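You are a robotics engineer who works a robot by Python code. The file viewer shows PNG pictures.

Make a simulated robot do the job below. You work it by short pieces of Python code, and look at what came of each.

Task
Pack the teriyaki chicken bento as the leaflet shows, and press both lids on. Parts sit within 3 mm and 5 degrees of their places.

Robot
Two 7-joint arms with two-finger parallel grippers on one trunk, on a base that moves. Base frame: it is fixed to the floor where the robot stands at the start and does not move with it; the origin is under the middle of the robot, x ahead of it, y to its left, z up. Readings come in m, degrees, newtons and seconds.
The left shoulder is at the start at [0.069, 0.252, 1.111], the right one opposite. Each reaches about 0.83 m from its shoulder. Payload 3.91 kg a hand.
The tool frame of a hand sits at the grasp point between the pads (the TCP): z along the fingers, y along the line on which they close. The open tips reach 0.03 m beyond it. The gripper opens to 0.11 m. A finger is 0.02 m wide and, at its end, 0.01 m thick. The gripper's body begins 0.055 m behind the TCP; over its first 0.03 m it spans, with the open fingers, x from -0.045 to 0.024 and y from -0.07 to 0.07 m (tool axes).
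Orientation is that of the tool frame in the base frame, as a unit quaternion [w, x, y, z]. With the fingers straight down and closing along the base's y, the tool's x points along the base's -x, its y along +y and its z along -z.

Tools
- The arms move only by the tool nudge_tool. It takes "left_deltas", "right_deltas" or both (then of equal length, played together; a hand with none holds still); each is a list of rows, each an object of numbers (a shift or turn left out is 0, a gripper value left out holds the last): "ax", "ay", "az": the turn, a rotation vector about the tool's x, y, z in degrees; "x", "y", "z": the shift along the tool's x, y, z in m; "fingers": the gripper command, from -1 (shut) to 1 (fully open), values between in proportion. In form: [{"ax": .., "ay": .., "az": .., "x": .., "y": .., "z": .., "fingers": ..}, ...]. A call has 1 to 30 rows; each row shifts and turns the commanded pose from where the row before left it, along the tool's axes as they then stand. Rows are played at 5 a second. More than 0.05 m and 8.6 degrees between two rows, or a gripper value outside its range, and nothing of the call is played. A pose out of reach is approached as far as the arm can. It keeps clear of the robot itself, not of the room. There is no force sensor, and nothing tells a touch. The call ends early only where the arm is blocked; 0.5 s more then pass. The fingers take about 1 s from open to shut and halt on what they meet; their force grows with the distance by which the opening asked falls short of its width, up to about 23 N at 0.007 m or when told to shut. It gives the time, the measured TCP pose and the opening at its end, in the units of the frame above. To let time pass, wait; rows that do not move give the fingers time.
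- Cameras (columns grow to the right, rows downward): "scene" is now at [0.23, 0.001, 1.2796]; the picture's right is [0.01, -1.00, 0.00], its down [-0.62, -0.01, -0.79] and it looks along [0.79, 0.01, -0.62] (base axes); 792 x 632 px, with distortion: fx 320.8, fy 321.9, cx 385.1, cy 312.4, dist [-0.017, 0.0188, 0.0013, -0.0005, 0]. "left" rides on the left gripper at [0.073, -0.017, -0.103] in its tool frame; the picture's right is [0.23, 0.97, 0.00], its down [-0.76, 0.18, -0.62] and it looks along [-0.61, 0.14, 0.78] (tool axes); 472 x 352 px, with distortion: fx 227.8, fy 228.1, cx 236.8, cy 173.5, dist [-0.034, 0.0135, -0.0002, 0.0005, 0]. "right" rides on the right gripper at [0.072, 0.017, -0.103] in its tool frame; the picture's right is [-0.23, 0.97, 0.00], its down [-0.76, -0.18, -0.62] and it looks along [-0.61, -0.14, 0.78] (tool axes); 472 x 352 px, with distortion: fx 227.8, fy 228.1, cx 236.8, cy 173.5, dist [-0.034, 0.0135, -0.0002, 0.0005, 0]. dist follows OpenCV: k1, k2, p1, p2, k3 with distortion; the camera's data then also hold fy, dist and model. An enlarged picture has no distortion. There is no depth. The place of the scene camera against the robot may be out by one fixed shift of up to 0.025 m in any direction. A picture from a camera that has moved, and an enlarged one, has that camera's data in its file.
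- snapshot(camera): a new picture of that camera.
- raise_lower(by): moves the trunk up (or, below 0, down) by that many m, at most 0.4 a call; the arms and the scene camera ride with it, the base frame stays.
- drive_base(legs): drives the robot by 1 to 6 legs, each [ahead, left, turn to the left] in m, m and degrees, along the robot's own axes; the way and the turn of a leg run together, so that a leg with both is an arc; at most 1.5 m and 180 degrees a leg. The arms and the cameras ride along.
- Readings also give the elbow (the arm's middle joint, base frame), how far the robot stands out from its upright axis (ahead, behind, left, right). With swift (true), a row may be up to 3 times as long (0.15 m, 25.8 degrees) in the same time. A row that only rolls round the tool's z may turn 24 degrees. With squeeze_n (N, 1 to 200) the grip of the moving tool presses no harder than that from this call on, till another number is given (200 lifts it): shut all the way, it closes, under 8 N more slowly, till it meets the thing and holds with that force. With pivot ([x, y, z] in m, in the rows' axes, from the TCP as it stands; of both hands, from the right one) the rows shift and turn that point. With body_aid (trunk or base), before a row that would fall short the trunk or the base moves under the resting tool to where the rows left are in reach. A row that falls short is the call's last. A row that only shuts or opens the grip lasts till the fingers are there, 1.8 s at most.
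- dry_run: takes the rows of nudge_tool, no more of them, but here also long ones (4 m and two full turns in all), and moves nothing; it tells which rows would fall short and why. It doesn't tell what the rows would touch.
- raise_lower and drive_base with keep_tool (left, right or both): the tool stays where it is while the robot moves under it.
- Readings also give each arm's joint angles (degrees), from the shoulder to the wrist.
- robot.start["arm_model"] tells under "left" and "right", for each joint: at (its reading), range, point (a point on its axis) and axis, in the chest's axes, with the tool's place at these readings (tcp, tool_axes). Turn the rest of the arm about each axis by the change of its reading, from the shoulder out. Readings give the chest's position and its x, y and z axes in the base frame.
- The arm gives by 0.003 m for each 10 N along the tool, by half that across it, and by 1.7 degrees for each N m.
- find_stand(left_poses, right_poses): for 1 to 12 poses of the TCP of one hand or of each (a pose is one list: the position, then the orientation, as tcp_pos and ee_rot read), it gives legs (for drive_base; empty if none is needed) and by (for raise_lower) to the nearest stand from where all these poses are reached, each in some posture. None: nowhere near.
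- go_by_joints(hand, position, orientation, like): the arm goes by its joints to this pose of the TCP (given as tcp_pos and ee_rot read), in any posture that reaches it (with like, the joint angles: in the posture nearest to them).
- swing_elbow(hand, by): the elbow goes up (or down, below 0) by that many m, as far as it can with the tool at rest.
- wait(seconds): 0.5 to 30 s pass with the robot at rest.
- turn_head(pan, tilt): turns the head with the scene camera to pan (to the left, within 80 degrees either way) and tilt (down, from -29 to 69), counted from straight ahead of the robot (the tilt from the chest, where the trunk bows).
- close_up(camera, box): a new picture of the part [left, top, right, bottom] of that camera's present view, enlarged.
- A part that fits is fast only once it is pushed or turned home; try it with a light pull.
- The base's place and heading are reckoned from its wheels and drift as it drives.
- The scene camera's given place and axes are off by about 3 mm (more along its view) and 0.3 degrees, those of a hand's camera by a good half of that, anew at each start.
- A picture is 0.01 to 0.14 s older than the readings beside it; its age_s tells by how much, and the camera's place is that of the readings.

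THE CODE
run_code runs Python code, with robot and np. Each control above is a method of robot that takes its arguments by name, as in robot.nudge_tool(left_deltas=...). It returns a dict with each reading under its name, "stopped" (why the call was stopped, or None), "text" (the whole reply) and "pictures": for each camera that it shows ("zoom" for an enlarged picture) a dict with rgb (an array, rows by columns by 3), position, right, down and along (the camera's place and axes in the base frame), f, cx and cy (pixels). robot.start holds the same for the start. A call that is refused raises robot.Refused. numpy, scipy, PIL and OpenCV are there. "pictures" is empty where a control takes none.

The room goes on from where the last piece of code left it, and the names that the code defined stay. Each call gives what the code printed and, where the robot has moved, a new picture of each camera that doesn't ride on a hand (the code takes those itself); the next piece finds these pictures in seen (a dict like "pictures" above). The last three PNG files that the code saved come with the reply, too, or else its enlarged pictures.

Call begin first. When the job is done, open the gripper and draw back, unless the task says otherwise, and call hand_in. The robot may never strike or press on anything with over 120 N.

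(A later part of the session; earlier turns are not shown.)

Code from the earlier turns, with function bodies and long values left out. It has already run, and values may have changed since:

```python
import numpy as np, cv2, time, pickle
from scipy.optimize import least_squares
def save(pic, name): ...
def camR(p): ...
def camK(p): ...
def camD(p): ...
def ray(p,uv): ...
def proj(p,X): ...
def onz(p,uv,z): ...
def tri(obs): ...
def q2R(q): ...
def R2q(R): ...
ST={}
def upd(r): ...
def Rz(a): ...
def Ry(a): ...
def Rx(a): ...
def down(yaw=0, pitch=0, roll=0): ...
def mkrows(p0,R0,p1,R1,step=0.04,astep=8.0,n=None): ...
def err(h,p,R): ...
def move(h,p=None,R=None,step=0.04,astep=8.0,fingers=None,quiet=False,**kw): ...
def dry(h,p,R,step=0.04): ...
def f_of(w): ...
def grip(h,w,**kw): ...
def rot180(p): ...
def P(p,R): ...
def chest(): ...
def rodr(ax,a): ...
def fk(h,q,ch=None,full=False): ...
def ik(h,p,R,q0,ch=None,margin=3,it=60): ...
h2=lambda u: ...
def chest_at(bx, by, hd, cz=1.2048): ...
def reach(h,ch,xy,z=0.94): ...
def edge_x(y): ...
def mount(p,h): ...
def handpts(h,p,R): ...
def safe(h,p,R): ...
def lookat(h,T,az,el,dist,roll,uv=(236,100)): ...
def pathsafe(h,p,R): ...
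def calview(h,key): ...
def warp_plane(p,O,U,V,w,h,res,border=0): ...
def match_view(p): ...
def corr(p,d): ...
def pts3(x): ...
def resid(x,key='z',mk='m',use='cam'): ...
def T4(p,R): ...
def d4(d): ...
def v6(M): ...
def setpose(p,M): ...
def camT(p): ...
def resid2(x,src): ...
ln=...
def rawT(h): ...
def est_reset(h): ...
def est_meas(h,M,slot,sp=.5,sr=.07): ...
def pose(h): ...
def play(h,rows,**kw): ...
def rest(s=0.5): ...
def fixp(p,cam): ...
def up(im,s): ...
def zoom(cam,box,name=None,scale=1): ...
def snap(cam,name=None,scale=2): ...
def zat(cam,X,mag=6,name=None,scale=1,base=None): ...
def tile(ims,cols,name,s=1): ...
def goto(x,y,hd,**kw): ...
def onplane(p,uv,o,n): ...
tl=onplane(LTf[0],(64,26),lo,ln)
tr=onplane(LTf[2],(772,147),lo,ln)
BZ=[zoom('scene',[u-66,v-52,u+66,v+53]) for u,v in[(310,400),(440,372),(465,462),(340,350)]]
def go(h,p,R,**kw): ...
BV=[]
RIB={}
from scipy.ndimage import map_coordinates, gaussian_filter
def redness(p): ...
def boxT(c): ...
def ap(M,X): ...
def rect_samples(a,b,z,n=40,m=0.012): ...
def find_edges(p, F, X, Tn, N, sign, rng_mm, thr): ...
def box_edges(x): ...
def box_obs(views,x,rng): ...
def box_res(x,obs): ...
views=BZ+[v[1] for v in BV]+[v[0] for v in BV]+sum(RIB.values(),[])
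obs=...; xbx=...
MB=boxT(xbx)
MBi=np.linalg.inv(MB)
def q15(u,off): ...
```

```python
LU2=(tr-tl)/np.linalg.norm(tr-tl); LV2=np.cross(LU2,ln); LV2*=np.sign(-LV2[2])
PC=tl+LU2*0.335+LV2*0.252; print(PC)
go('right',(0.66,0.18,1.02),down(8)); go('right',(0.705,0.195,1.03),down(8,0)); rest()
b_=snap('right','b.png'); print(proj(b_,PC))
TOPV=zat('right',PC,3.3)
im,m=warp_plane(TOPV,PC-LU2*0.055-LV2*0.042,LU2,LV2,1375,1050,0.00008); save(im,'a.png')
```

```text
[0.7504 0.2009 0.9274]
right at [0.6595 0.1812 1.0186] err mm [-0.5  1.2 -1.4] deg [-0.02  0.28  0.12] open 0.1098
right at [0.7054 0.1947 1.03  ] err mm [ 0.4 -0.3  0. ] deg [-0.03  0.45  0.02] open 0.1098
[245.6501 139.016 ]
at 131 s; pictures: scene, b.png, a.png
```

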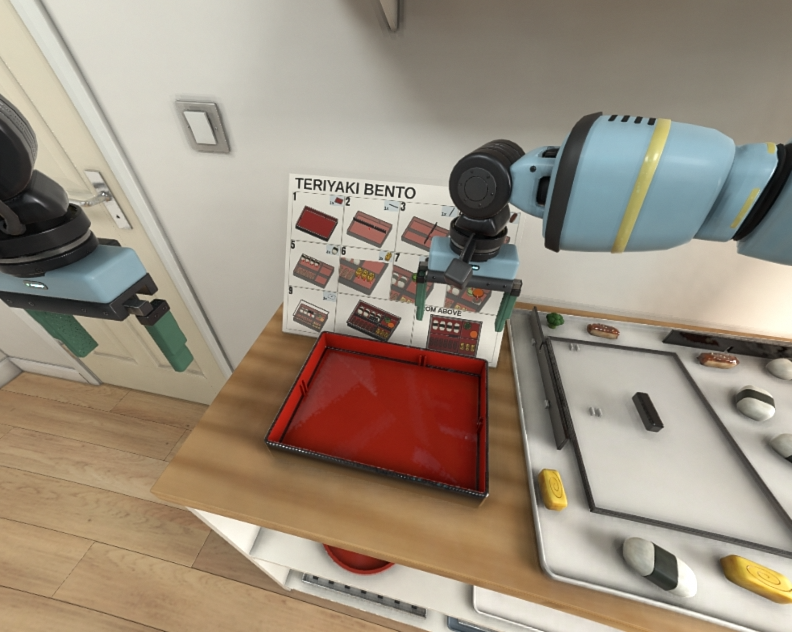

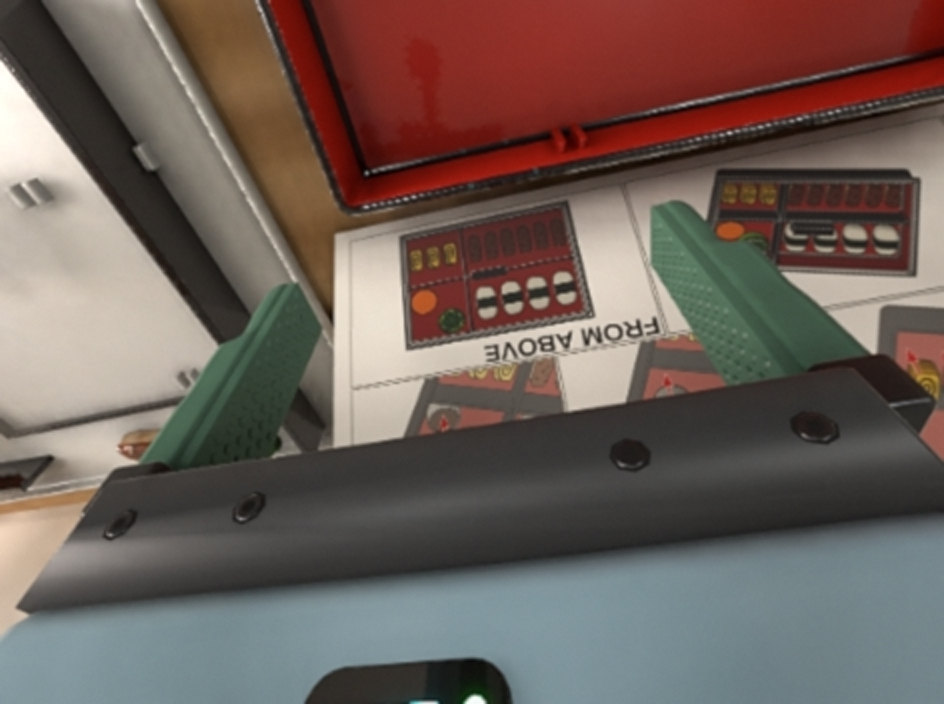

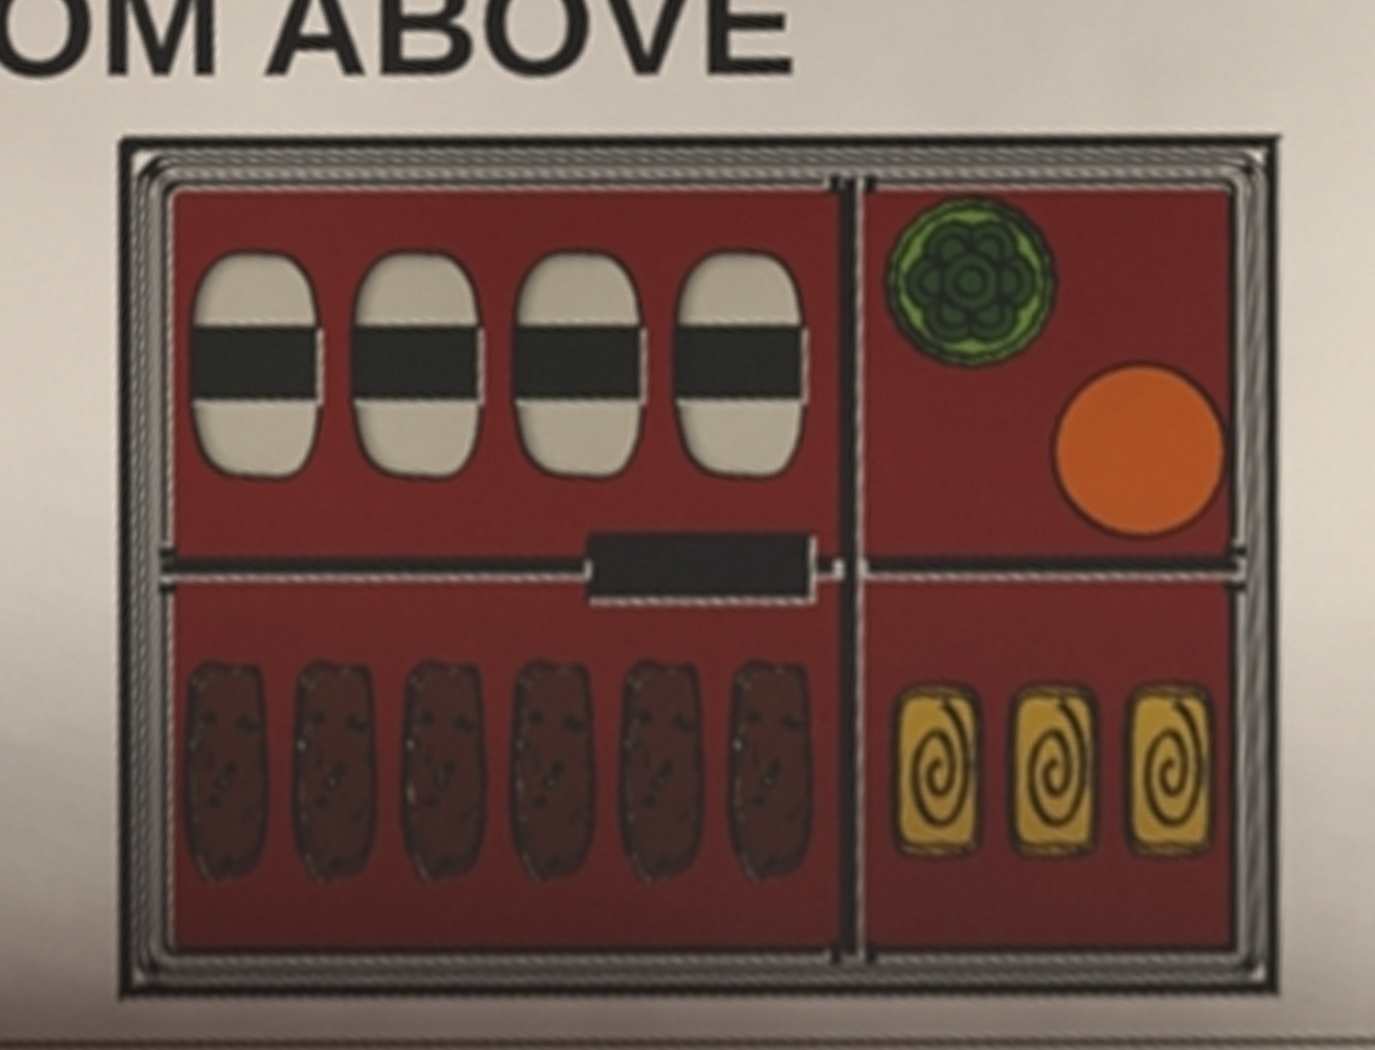

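```python
topim=im.copy(); f=topim.astype(float)
hsv=cv2.cvtColor(topim,cv2.COLOR_RGB2HSV)
red=(f[...,0]-1.0*f[...,1])/(f.sum(2)+10)
notfloor=(np.abs(gaussian_filter(red,1.5)-0.33)>0.10)
def ext(x0,x1,y0,y1):
    m=notfloor[y0:y1,x0:x1].astype(np.uint8); n,lab,st,ce=cv2.connectedComponentsWithStats(m); k=1+st[1:,4].argmax()
    cs,_=cv2.findContours((lab==k).astype(np.uint8),cv2.RETR_EXTERNAL,cv2.CHAIN_APPROX_NONE); c=cs[0]; M=cv2.moments(c); x,y,w,h=cv2.boundingRect(c)
    cx,cy=x0+x+(w-1)/2,y0+y+(h-1)/2
    print('bbox c',round((cx-701.5)/3.738,1),round((568.5-cy)/3.765,1),'cen',round((x0+M['m10']/M['m00']-701.5)/3.738,1),round((568.5-y0-M['m01']/M['m00'])/3.765,1),'size',round(w/3.738,1),round(h/3.765,1))
print(red[220,500],red[610,500],red[900,500],red[750,440])
for i in range(4): ext(180+161*i,335+161*i,230,500)
for i in range(6): ext(179+int(108.7*i),280+int(108.7*i),640,900)
for i in range(3): ext(880+117*i,990+117*i,660,880)
ext(878,1070,194,375); ext(1040,1229,355,545)
for ax,sl in (('x',red[610:640].mean(0)),('y',red[:,868:884].mean(1))):
    e=np.where(np.diff((sl>0.18).astype(int))!=0)[0]; print(ax,e)
go('right',(0.64,0.15,1.04),down(8)); go('right',(0.76,-0.01,1.02),down(98)); rest(); print(ST['right_joint angles'])
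D1=snap('right','a.png'); D1z=zoom('right',[110,5,362,193],'b.png',2)
```

```text
0.33879781420765026 0.30412371134020616 0.2608695652173913 0.1437908496732026
bbox c -119.2 54.1 cen -119.3 54.0 size 37.2 61.4
bbox c -76.1 54.2 cen -76.1 54.0 size 37.2 61.6
bbox c -32.6 54.3 cen -32.9 54.1 size 37.5 61.4
bbox c 10.3 54.3 cen 10.3 54.2 size 37.7 61.4
bbox c -127.2 -54.4 cen -127.4 -54.1 size 25.4 61.1
bbox c -98.3 -54.2 cen -98.3 -54.0 size 25.4 61.1
bbox c -69.0 -54.2 cen -69.2 -54.0 size 25.7 61.1
bbox c -39.9 -54.3 cen -40.0 -54.0 size 25.7 61.4
bbox c -11.0 -54.3 cen -10.9 -54.0 size 25.7 61.4
bbox c 18.3 -54.2 cen 18.2 -53.9 size 25.9 61.1
bbox c 63.0 -54.3 cen 62.9 -54.4 size 28.1 48.6
bbox c 93.9 -54.1 cen 94.1 -54.2 size 28.4 48.6
bbox c 125.2 -53.9 cen 125.4 -54.2 size 28.9 48.3
bbox c 71.8 76.1 cen 72.0 76.3 size 47.4 47.0
bbox c 139.9 31.6 cen 140.3 30.9 size 2.1 50.5
x [ 174  839  864 1230]
y [190 557 581 939]
right at [0.6408 0.1504 1.0403] err mm [0.8 0.4 0.3] deg [ 0.09 -0.23  0.02] open 0.1098
right at [ 0.7589 -0.0103  1.0205] err mm [-1.1 -0.3  0.5] deg [-0.2  -0.08  0.02] open 0.1098
[120.6, 50.9, -104.1, 89.3, 96.8, -84.7, -40.9]
at 136 s; pictures: scene, a.png, b.png
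```

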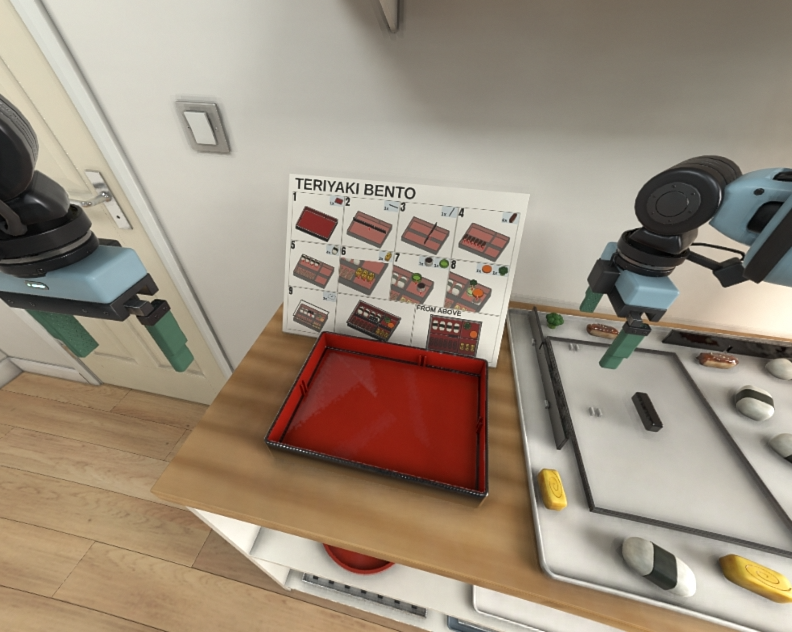

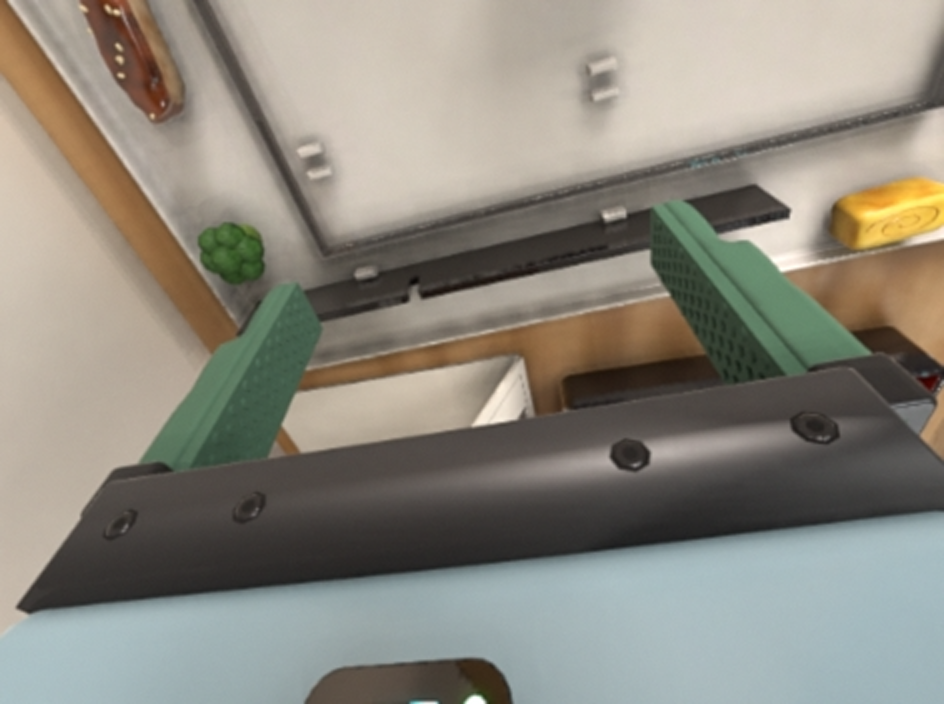

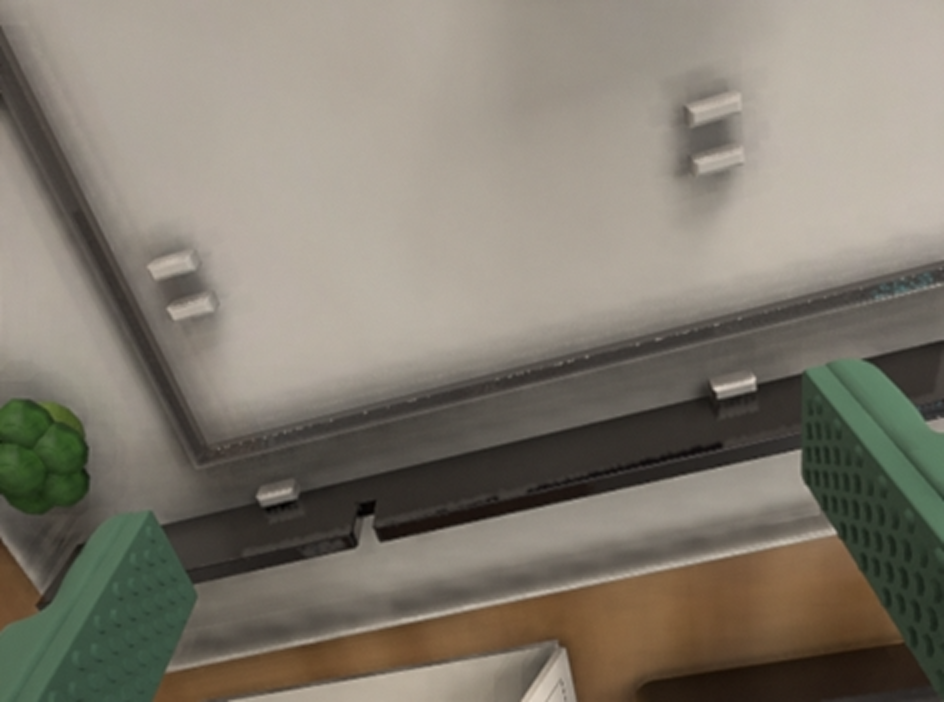

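```python
S5=snap('scene')
Dn1=zat('right',[0.62,0.02,0.905]); Ds1=zat('scene',[0.66,0.025,0.905]); Ds2=zat('scene',[0.85,0.05,0.905])
go('right',(0.84,0.0,1.02),down(98)); rest(); Df2=zat('right',[0.895,0.055,0.905]); Dk2=zat('right',[0.80,0.045,0.905])
go('right',(0.65,-0.02,1.0),down(98)); rest(); Dn3=zat('right',[0.62,0.02,0.905])
tile([Dn1,Df2,Dk2,Dn3],2,'a.png',1.5); save(Ds1,'b.png'); save(Ds2,'c.png')
```

```text
right at [0.8401 0.0001 1.0194] err mm [ 0.1  0.1 -0.6] deg [-0.06  0.05  0.13] open 0.1098
right at [ 0.6499 -0.0193  1.0004] err mm [-0.1  0.7  0.4] deg [ 0.21 -0.05 -0.25] open 0.1098
at 139 s; pictures: scene, a.png, b.png, c.png
```

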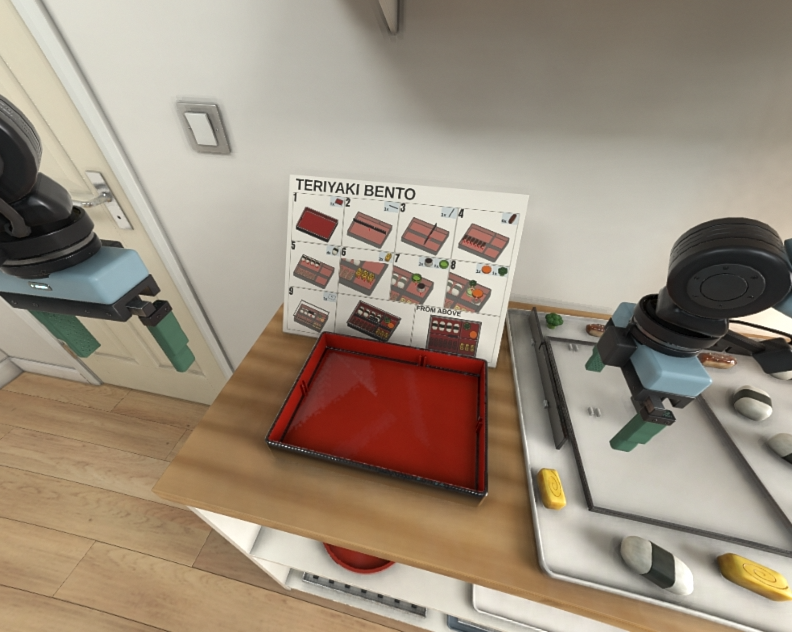

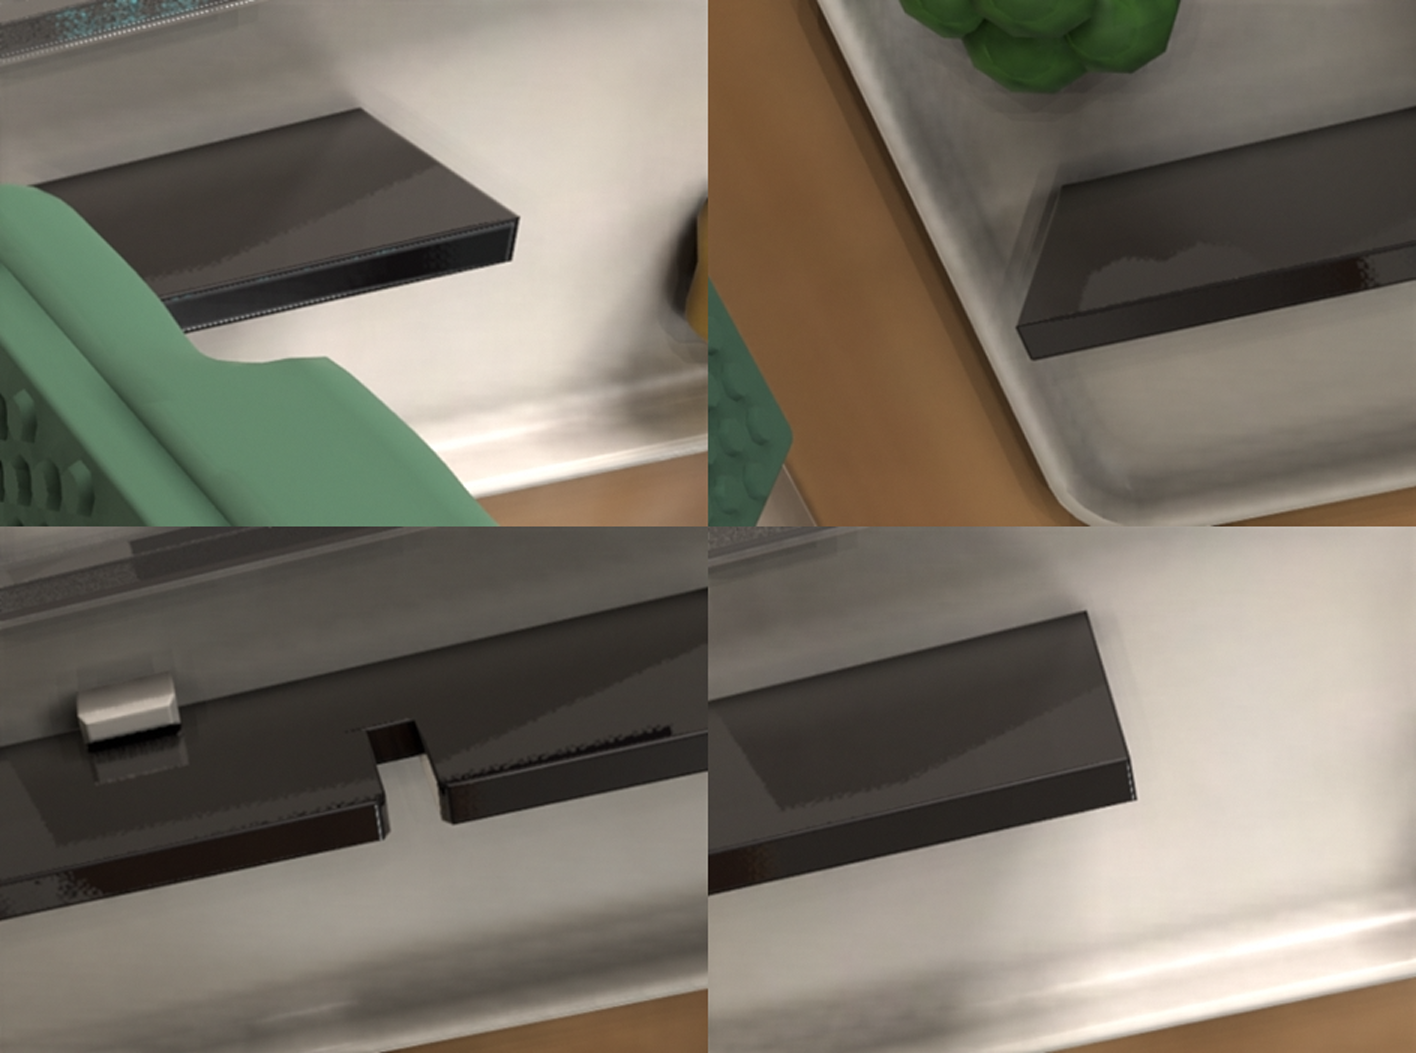

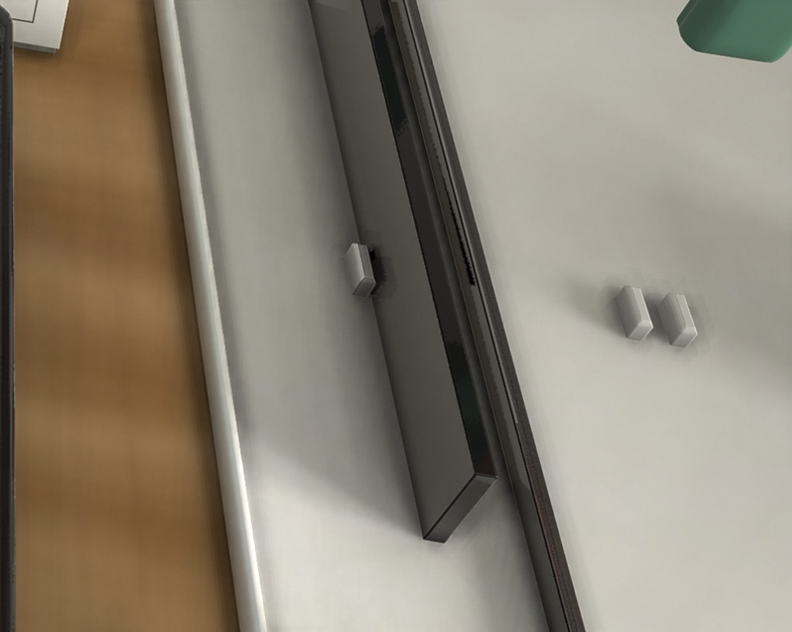

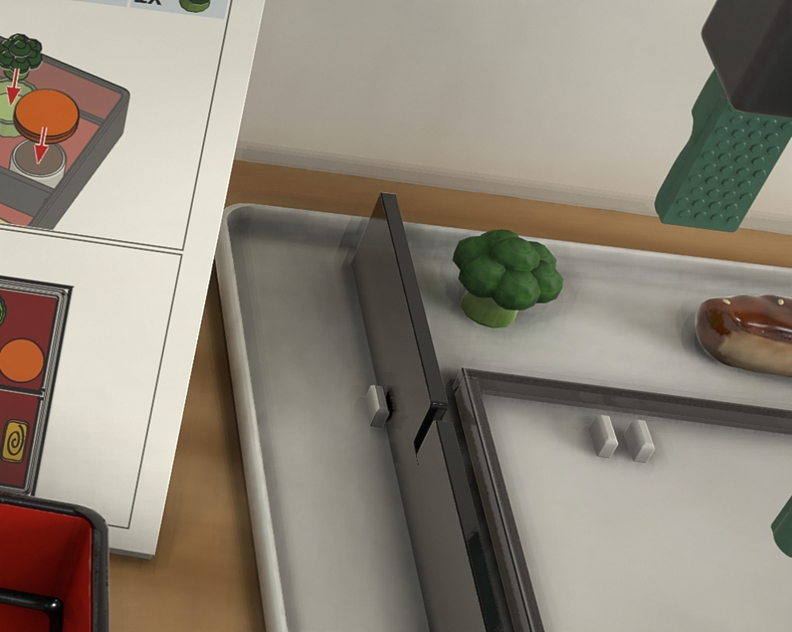

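```python
o00,o10,o01,o11=(0,0),(708,0),(0,526.5),(708,526.5)
nTR=tri([(Dn1,q15((519,217),o00)),(Dn3,q15((1128,759),o11)),(Ds1,(497,477))]);print(nTR)
nTL=tri([(Dn1,q15((511,261),o00)),(Dn3,q15((1137,799),o11)),(Ds1,(475,474))]);print(nTL)
nBR=tri([(Dn1,q15((361,109),o00)),(Dn3,q15((1087,611),o11)),(Ds1,(445,542))]);print(nBR)
fTR=tri([(Df2,q15((1017,327),o10)),(Ds2,(395,194))]);print(fTR)
fTL=tri([(Df2,q15((1032,360),o10)),(Ds2,(382,193))]);print(fTL)
zt=nTR[0][2]
print('hand only',onz(Df2,[q15((1017,327),o10),q15((1032,360),o10)],zt),onz(Df2,q15((1063,185),o10),nBR[0][2]),onz(Dn3,[q15((1128,759),o11),q15((1137,799),o11)],zt))
print('notch',onz(Dk2,[q15((380,803),o01),q15((448,786),o01)],zt),onz(Dk2,[q15((367,729),o01),q15((415,720),o01)],zt-0.018))
go('right',(0.65,-0.04,1.03),down(20))
FG=[]
for w in(0.11,0.06,0.02,0.0):
    print(grip('right',w)); rest(); FG.append((ST['right_opening'],snap('right'),zat('scene',pose('right')[0],4)))
tile([f[1] for f in FG],2,'a.png',1.5); tile([f[2] for f in FG],2,'b.png',0.9)
```

```text
(array([0.6137, 0.0088, 0.9192]), array([0.0007, 0.0013, 0.001 ]))
(array([0.6128, 0.0136, 0.9191]), array([0.0007, 0.0012, 0.0009]))
(array([0.6137, 0.0087, 0.8858]), array([0.0007, 0.0012, 0.0009]))
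(array([0.8979, 0.0547, 0.9186]), array([0.0003, 0.0003]))
(array([0.8969, 0.0591, 0.9188]), array([0.0005, 0.0005]))
hand only [[0.8979 0.0546 0.9192]
 [0.8972 0.0593 0.9192]] [0.8977 0.0544 0.8858] [[0.615  0.009  0.9192]
 [0.614  0.0135 0.9192]]
notch [[0.7992 0.039  0.9192]
 [0.7918 0.0375 0.9192]] [[0.798  0.039  0.9012]
 [0.7925 0.0383 0.9012]]
right at [ 0.6494 -0.0396  1.0293] err mm [-0.6  0.4 -0.7] deg [ 0.03 -0.19 -0.06] open 0.1098
0.1098
0.0599
0.0199
0.0
at 146 s; pictures: scene, a.png, b.png
```

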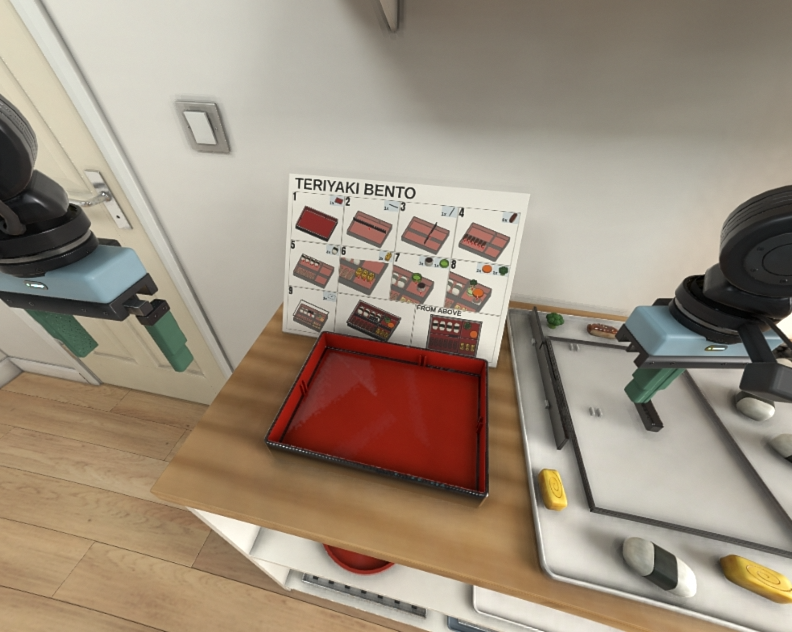

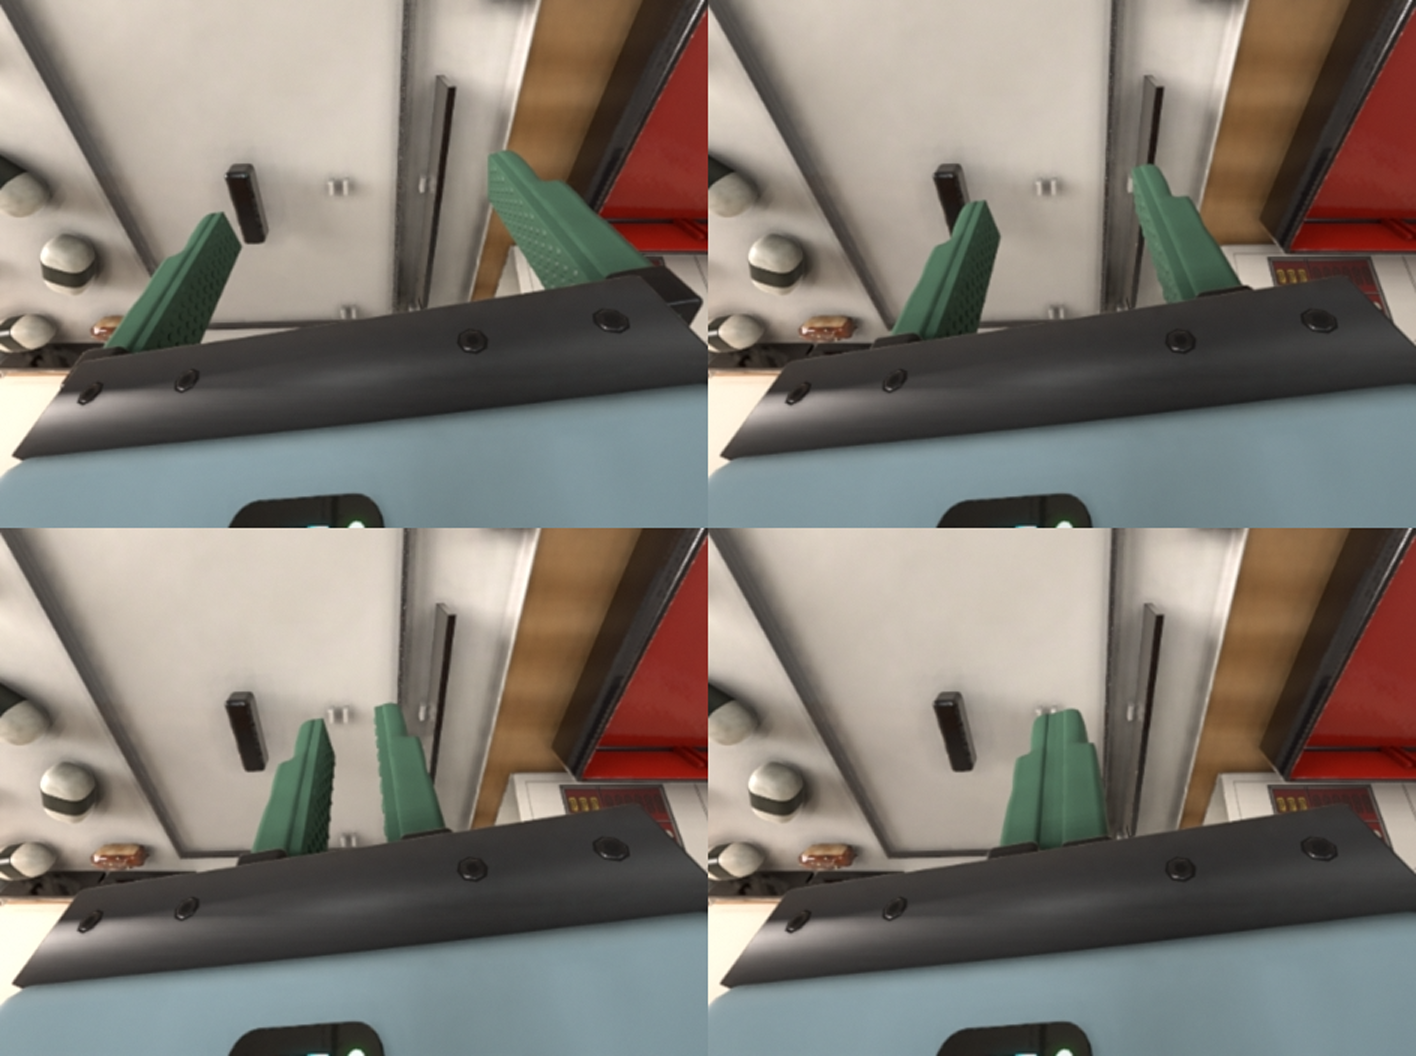

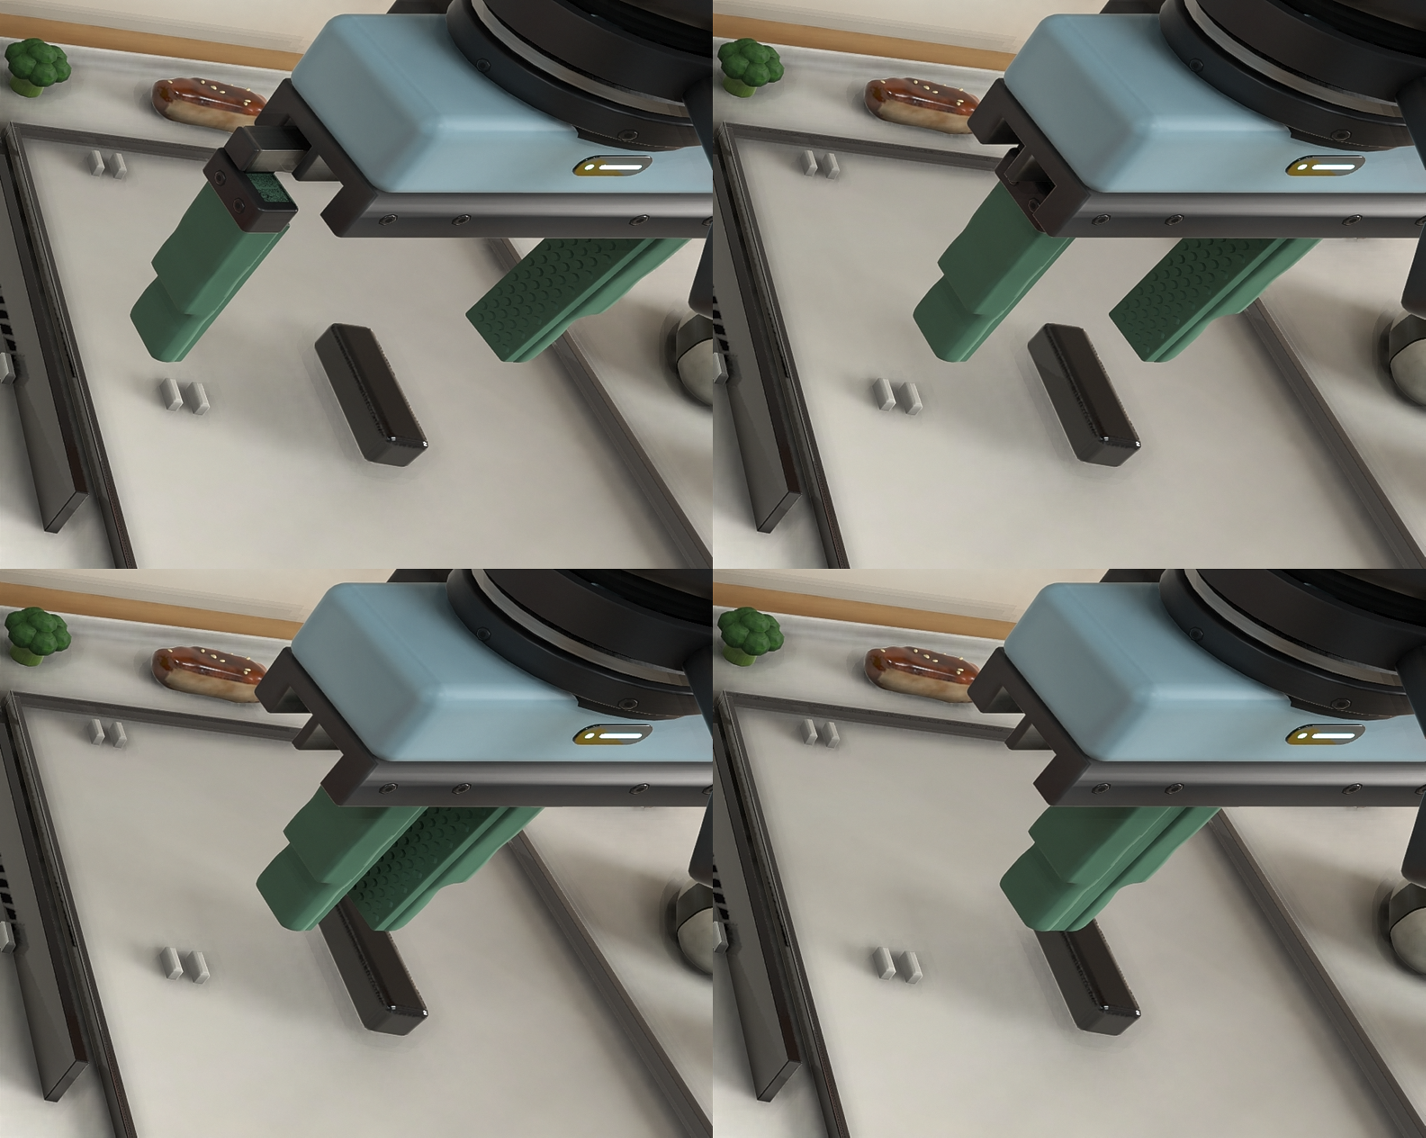

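```python
def draw(p,polys,s=1,col=(0,255,255),im=None):
    im=up(p['rgb'],s).copy() if im is None else im
    for P_ in polys:
        u=((np.atleast_2d(proj(p,P_))+.5)*s-.5)*16
        if np.abs(u).max()>1e6: continue
        if len(u)==1: cv2.circle(im,tuple(int(x) for x in u[0].round()),40,col,1,cv2.LINE_AA,4)
        else: cv2.polylines(im,[u.round().astype(np.int32)],False,col,1,cv2.LINE_AA,4)
    return im
def fingers_poly(M,w):
    out=[]
    for s in(1,-1):
        out.append(ap(M,[(.01,s*w/2,0),(.01,s*w/2,.03),(-.01,s*w/2,.03),(-.01,s*w/2,0)]))
        out.append(ap(M,[(.01,s*w/2,.03),(.01,s*(w/2+.01),.03),(.01,s*(w/2+.01),0)]))
    return out
grip('right',0.03); rest(); z1=zoom('right',[180,95,300,185]); M_=z1['tcp']; z2=zat('scene',ap(M_,[0,0,.02]),6)
save(draw(z1,fingers_poly(M_,ST['right_opening']),2),'a.png'); save(draw(z2,fingers_poly(M_,ST['right_opening']),1.5),'b.png')
```

```text
at 147 s; pictures: scene, a.png, b.png
```

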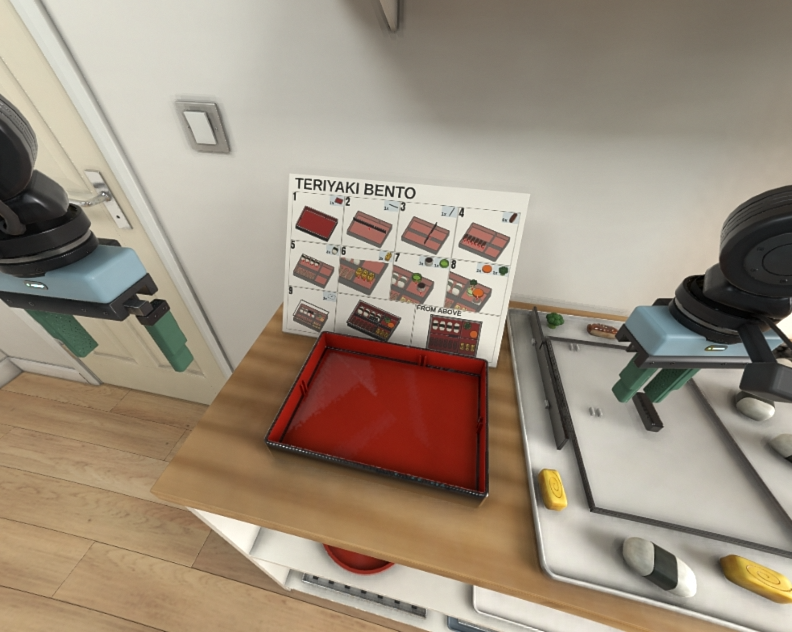

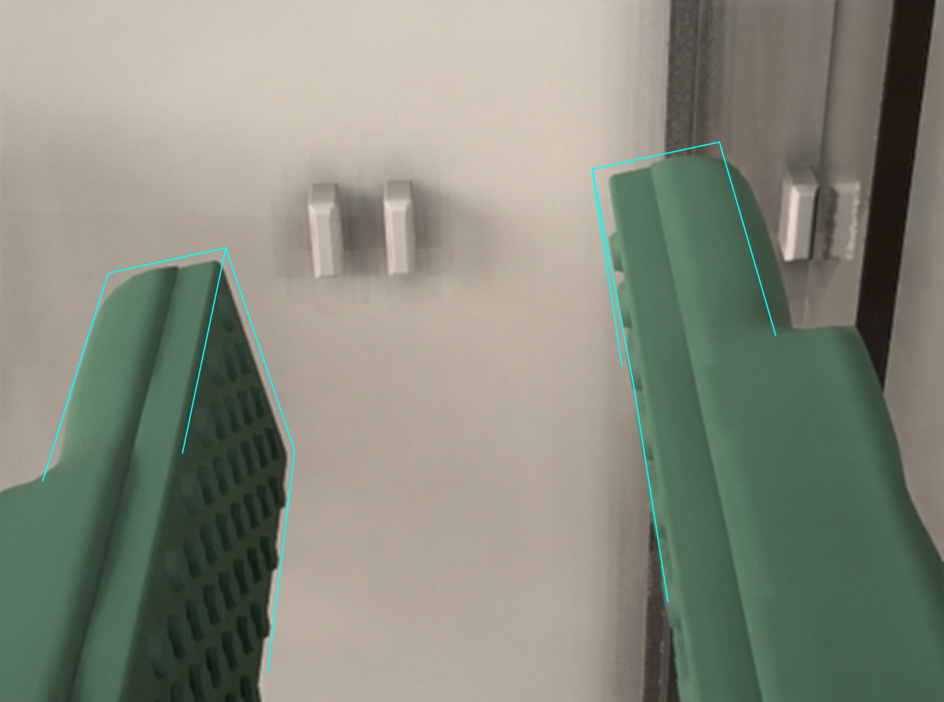

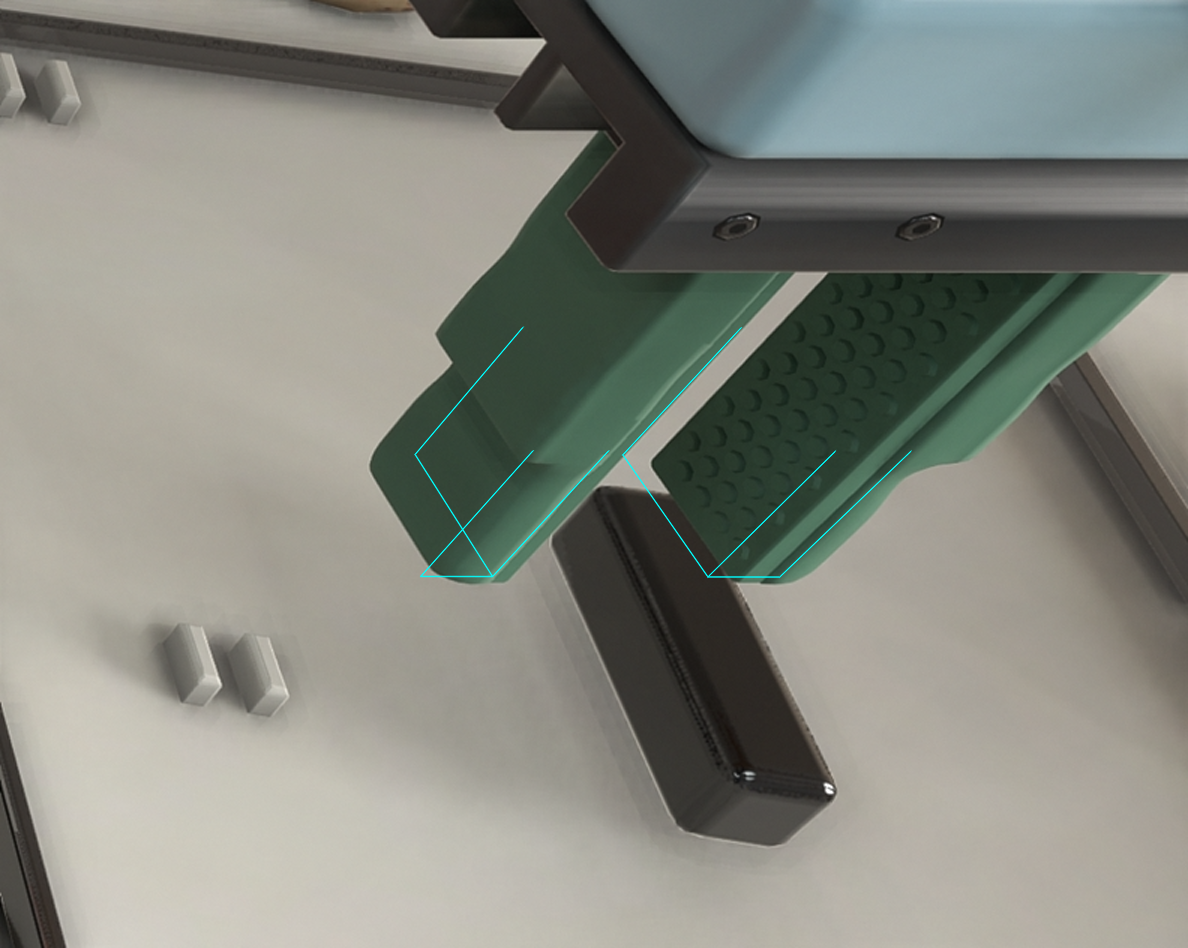

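```python
def yawof(R): return np.degrees(np.arctan2(-R[1,0],-R[0,0]))
def settle(h,p,R,tol=0.45,tolr=0.15,n=3,**kw):
    p=np.array(p,float)
    for i in range(n+1):
        rest(); snap(h); e=err(h,p,R)
        if (np.linalg.norm(e[0])<tol and np.linalg.norm(e[1])<tolr) or i==n: break
        move(h,p,R,quiet=True,**kw)
    print('  settled',h,pose(h)[0],np.round(e[0],1),np.round(e[1],2),'open',ST[h+'_opening'])
nE=np.array([0.6143,0.0112]); fE=np.array([0.8976,0.0570]); dc=(nE+fE)/2; dyaw=np.degrees(np.arctan2(*(fE-nE)[::-1])); print(dc,dyaw,np.linalg.norm(fE-nE))
def slab(c,yaw,L,Tk,z0,z1):
    M=T4([c[0],c[1],0],Rz(yaw)); s=[(-1,-1),(1,-1),(1,1),(-1,1),(-1,-1)]
    return [ap(M,[(a*L/2,b*Tk/2,z) for a,b in s]) for z in(z0,z1)]+[ap(M,[(a*L/2,b*Tk/2,z0),(a*L/2,b*Tk/2,z1)]) for a,b in s[:4]]
grip('right',0.022)
go('right',(0.70,0.0,1.02),down(100)); go('right',(0.72,0.01,1.0),down(180+dyaw)); go('right',(*dc,0.965),down(180+dyaw)); settle('right',(*dc,0.965),down(180+dyaw)); print(ST['right_joint angles'])
z1=zoom('right',[150,5,350,195]); save(draw(z1,slab(dc,dyaw,.287,.0046,.8858,.9192),2),'a.png')
```

```text
[0.7559 0.0341] 9.183329153069263 0.2869782744390244
right at [0.6998 0.0005 1.0203] err mm [-0.2  0.5  0.3] deg [-0.04  0.4   0.12] open 0.0221
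right at [0.7192 0.0089 1.0001] err mm [-0.8 -1.1  0.1] deg [-0.18 -0.21  0.09] open 0.0221
right at [0.7563 0.0341 0.9651] err mm [ 0.3 -0.   0.1] deg [-0.14 -0.09 -0.08] open 0.0221
  settled right [0.7561 0.0343 0.965 ] [0.1 0.2 0. ] [ 0.39 -0.01 -0.07] open 0.0221
[114.1, 45.0, -103.5, 87.2, 93.6, -79.3, -127.9]
at 158 s; pictures: scene, a.png
```

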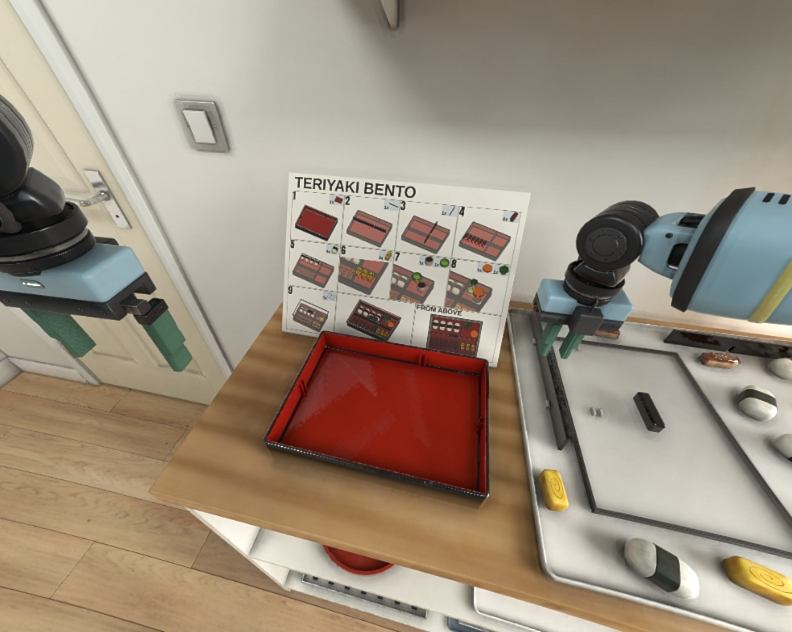

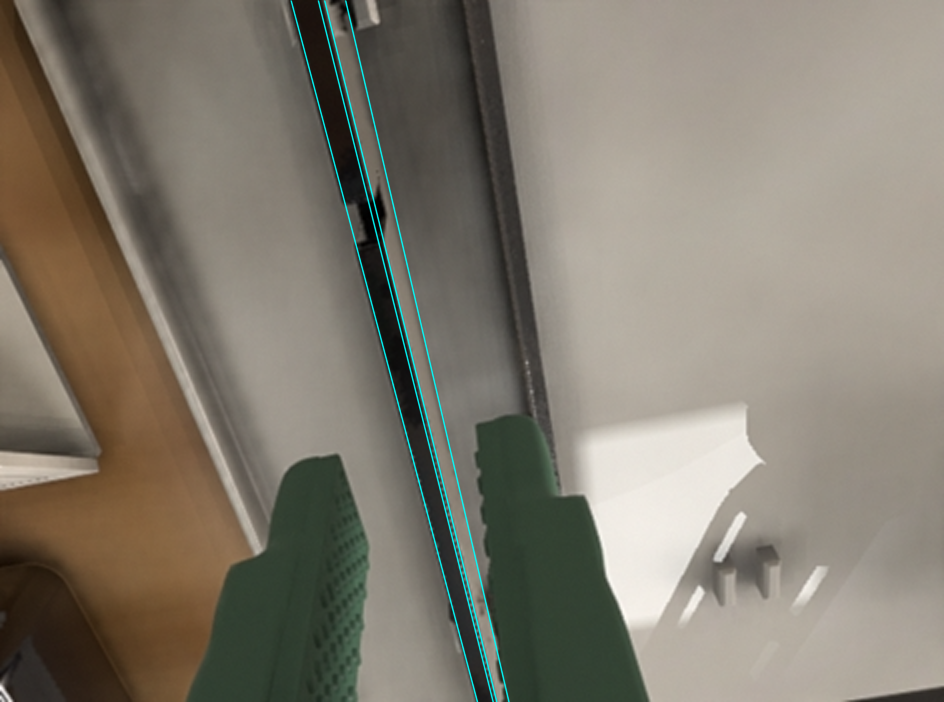

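```python
Rg=down(180+dyaw)
move('right',(*dc,0.931),Rg,step=0.015); settle('right',(*dc,0.931),Rg,tolr=0.3,n=2)
print(grip('right',0.0,squeeze_n=20)); rest(); g0=zoom('right',[150,5,350,195]); print(pose('right')[0],ST['right_opening'])
# divider frame in the tool frame
MD=T4([dc[0],dc[1],0.8858],Rz(dyaw)); HD=np.linalg.inv(g0['tcp'])@MD; print(HD)
move('right',(*dc,0.945),Rg,step=0.007); move('right',(*dc,1.005),Rg,step=0.02); rest()
def slabM(M,L,Tk,H):
    s=[(-1,-1),(1,-1),(1,1),(-1,1),(-1,-1)]
    return [ap(M,[(a*L/2,b*Tk/2,z) for a,b in s]) for z in(0,H)]+[ap(M,[(a*L/2,b*Tk/2,0),(a*L/2,b*Tk/2,H)]) for a,b in s[:4]]
g1=zoom('right',[150,5,350,195]); print(ST['right_opening'])
tile([draw(g,slabM(g['tcp']@HD,.287,.0046,.0334),1.5) for g in(g0,g1)],2,'a.png')
```

```text
right at [0.7563 0.0346 0.9308] err mm [ 0.3  0.5 -0.2] deg [-0.05 -0.06 -0.06] open 0.0221
  settled right [0.7557 0.034  0.9311] [-0.2 -0.1  0.1] [-0.03 -0.08 -0.01] open 0.0221
0.0044
[0.7558 0.034  0.9312] 0.0043
[[ 1.      0.0019 -0.0033  0.0004]
 [ 0.0019 -1.      0.0038 -0.0002]
 [-0.0033 -0.0038 -1.      0.0454]
 [ 0.      0.      0.      1.    ]]
right at [0.7561 0.0339 0.9451] err mm [ 0.1 -0.2  0.1] deg [-0.35  0.09  0.22] open 0.0043
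right at [0.7551 0.0336 1.0048] err mm [-0.8 -0.5 -0.2] deg [ 0.36 -0.2   0.22] open 0.0043
0.0043
at 164 s; pictures: scene, a.png
```

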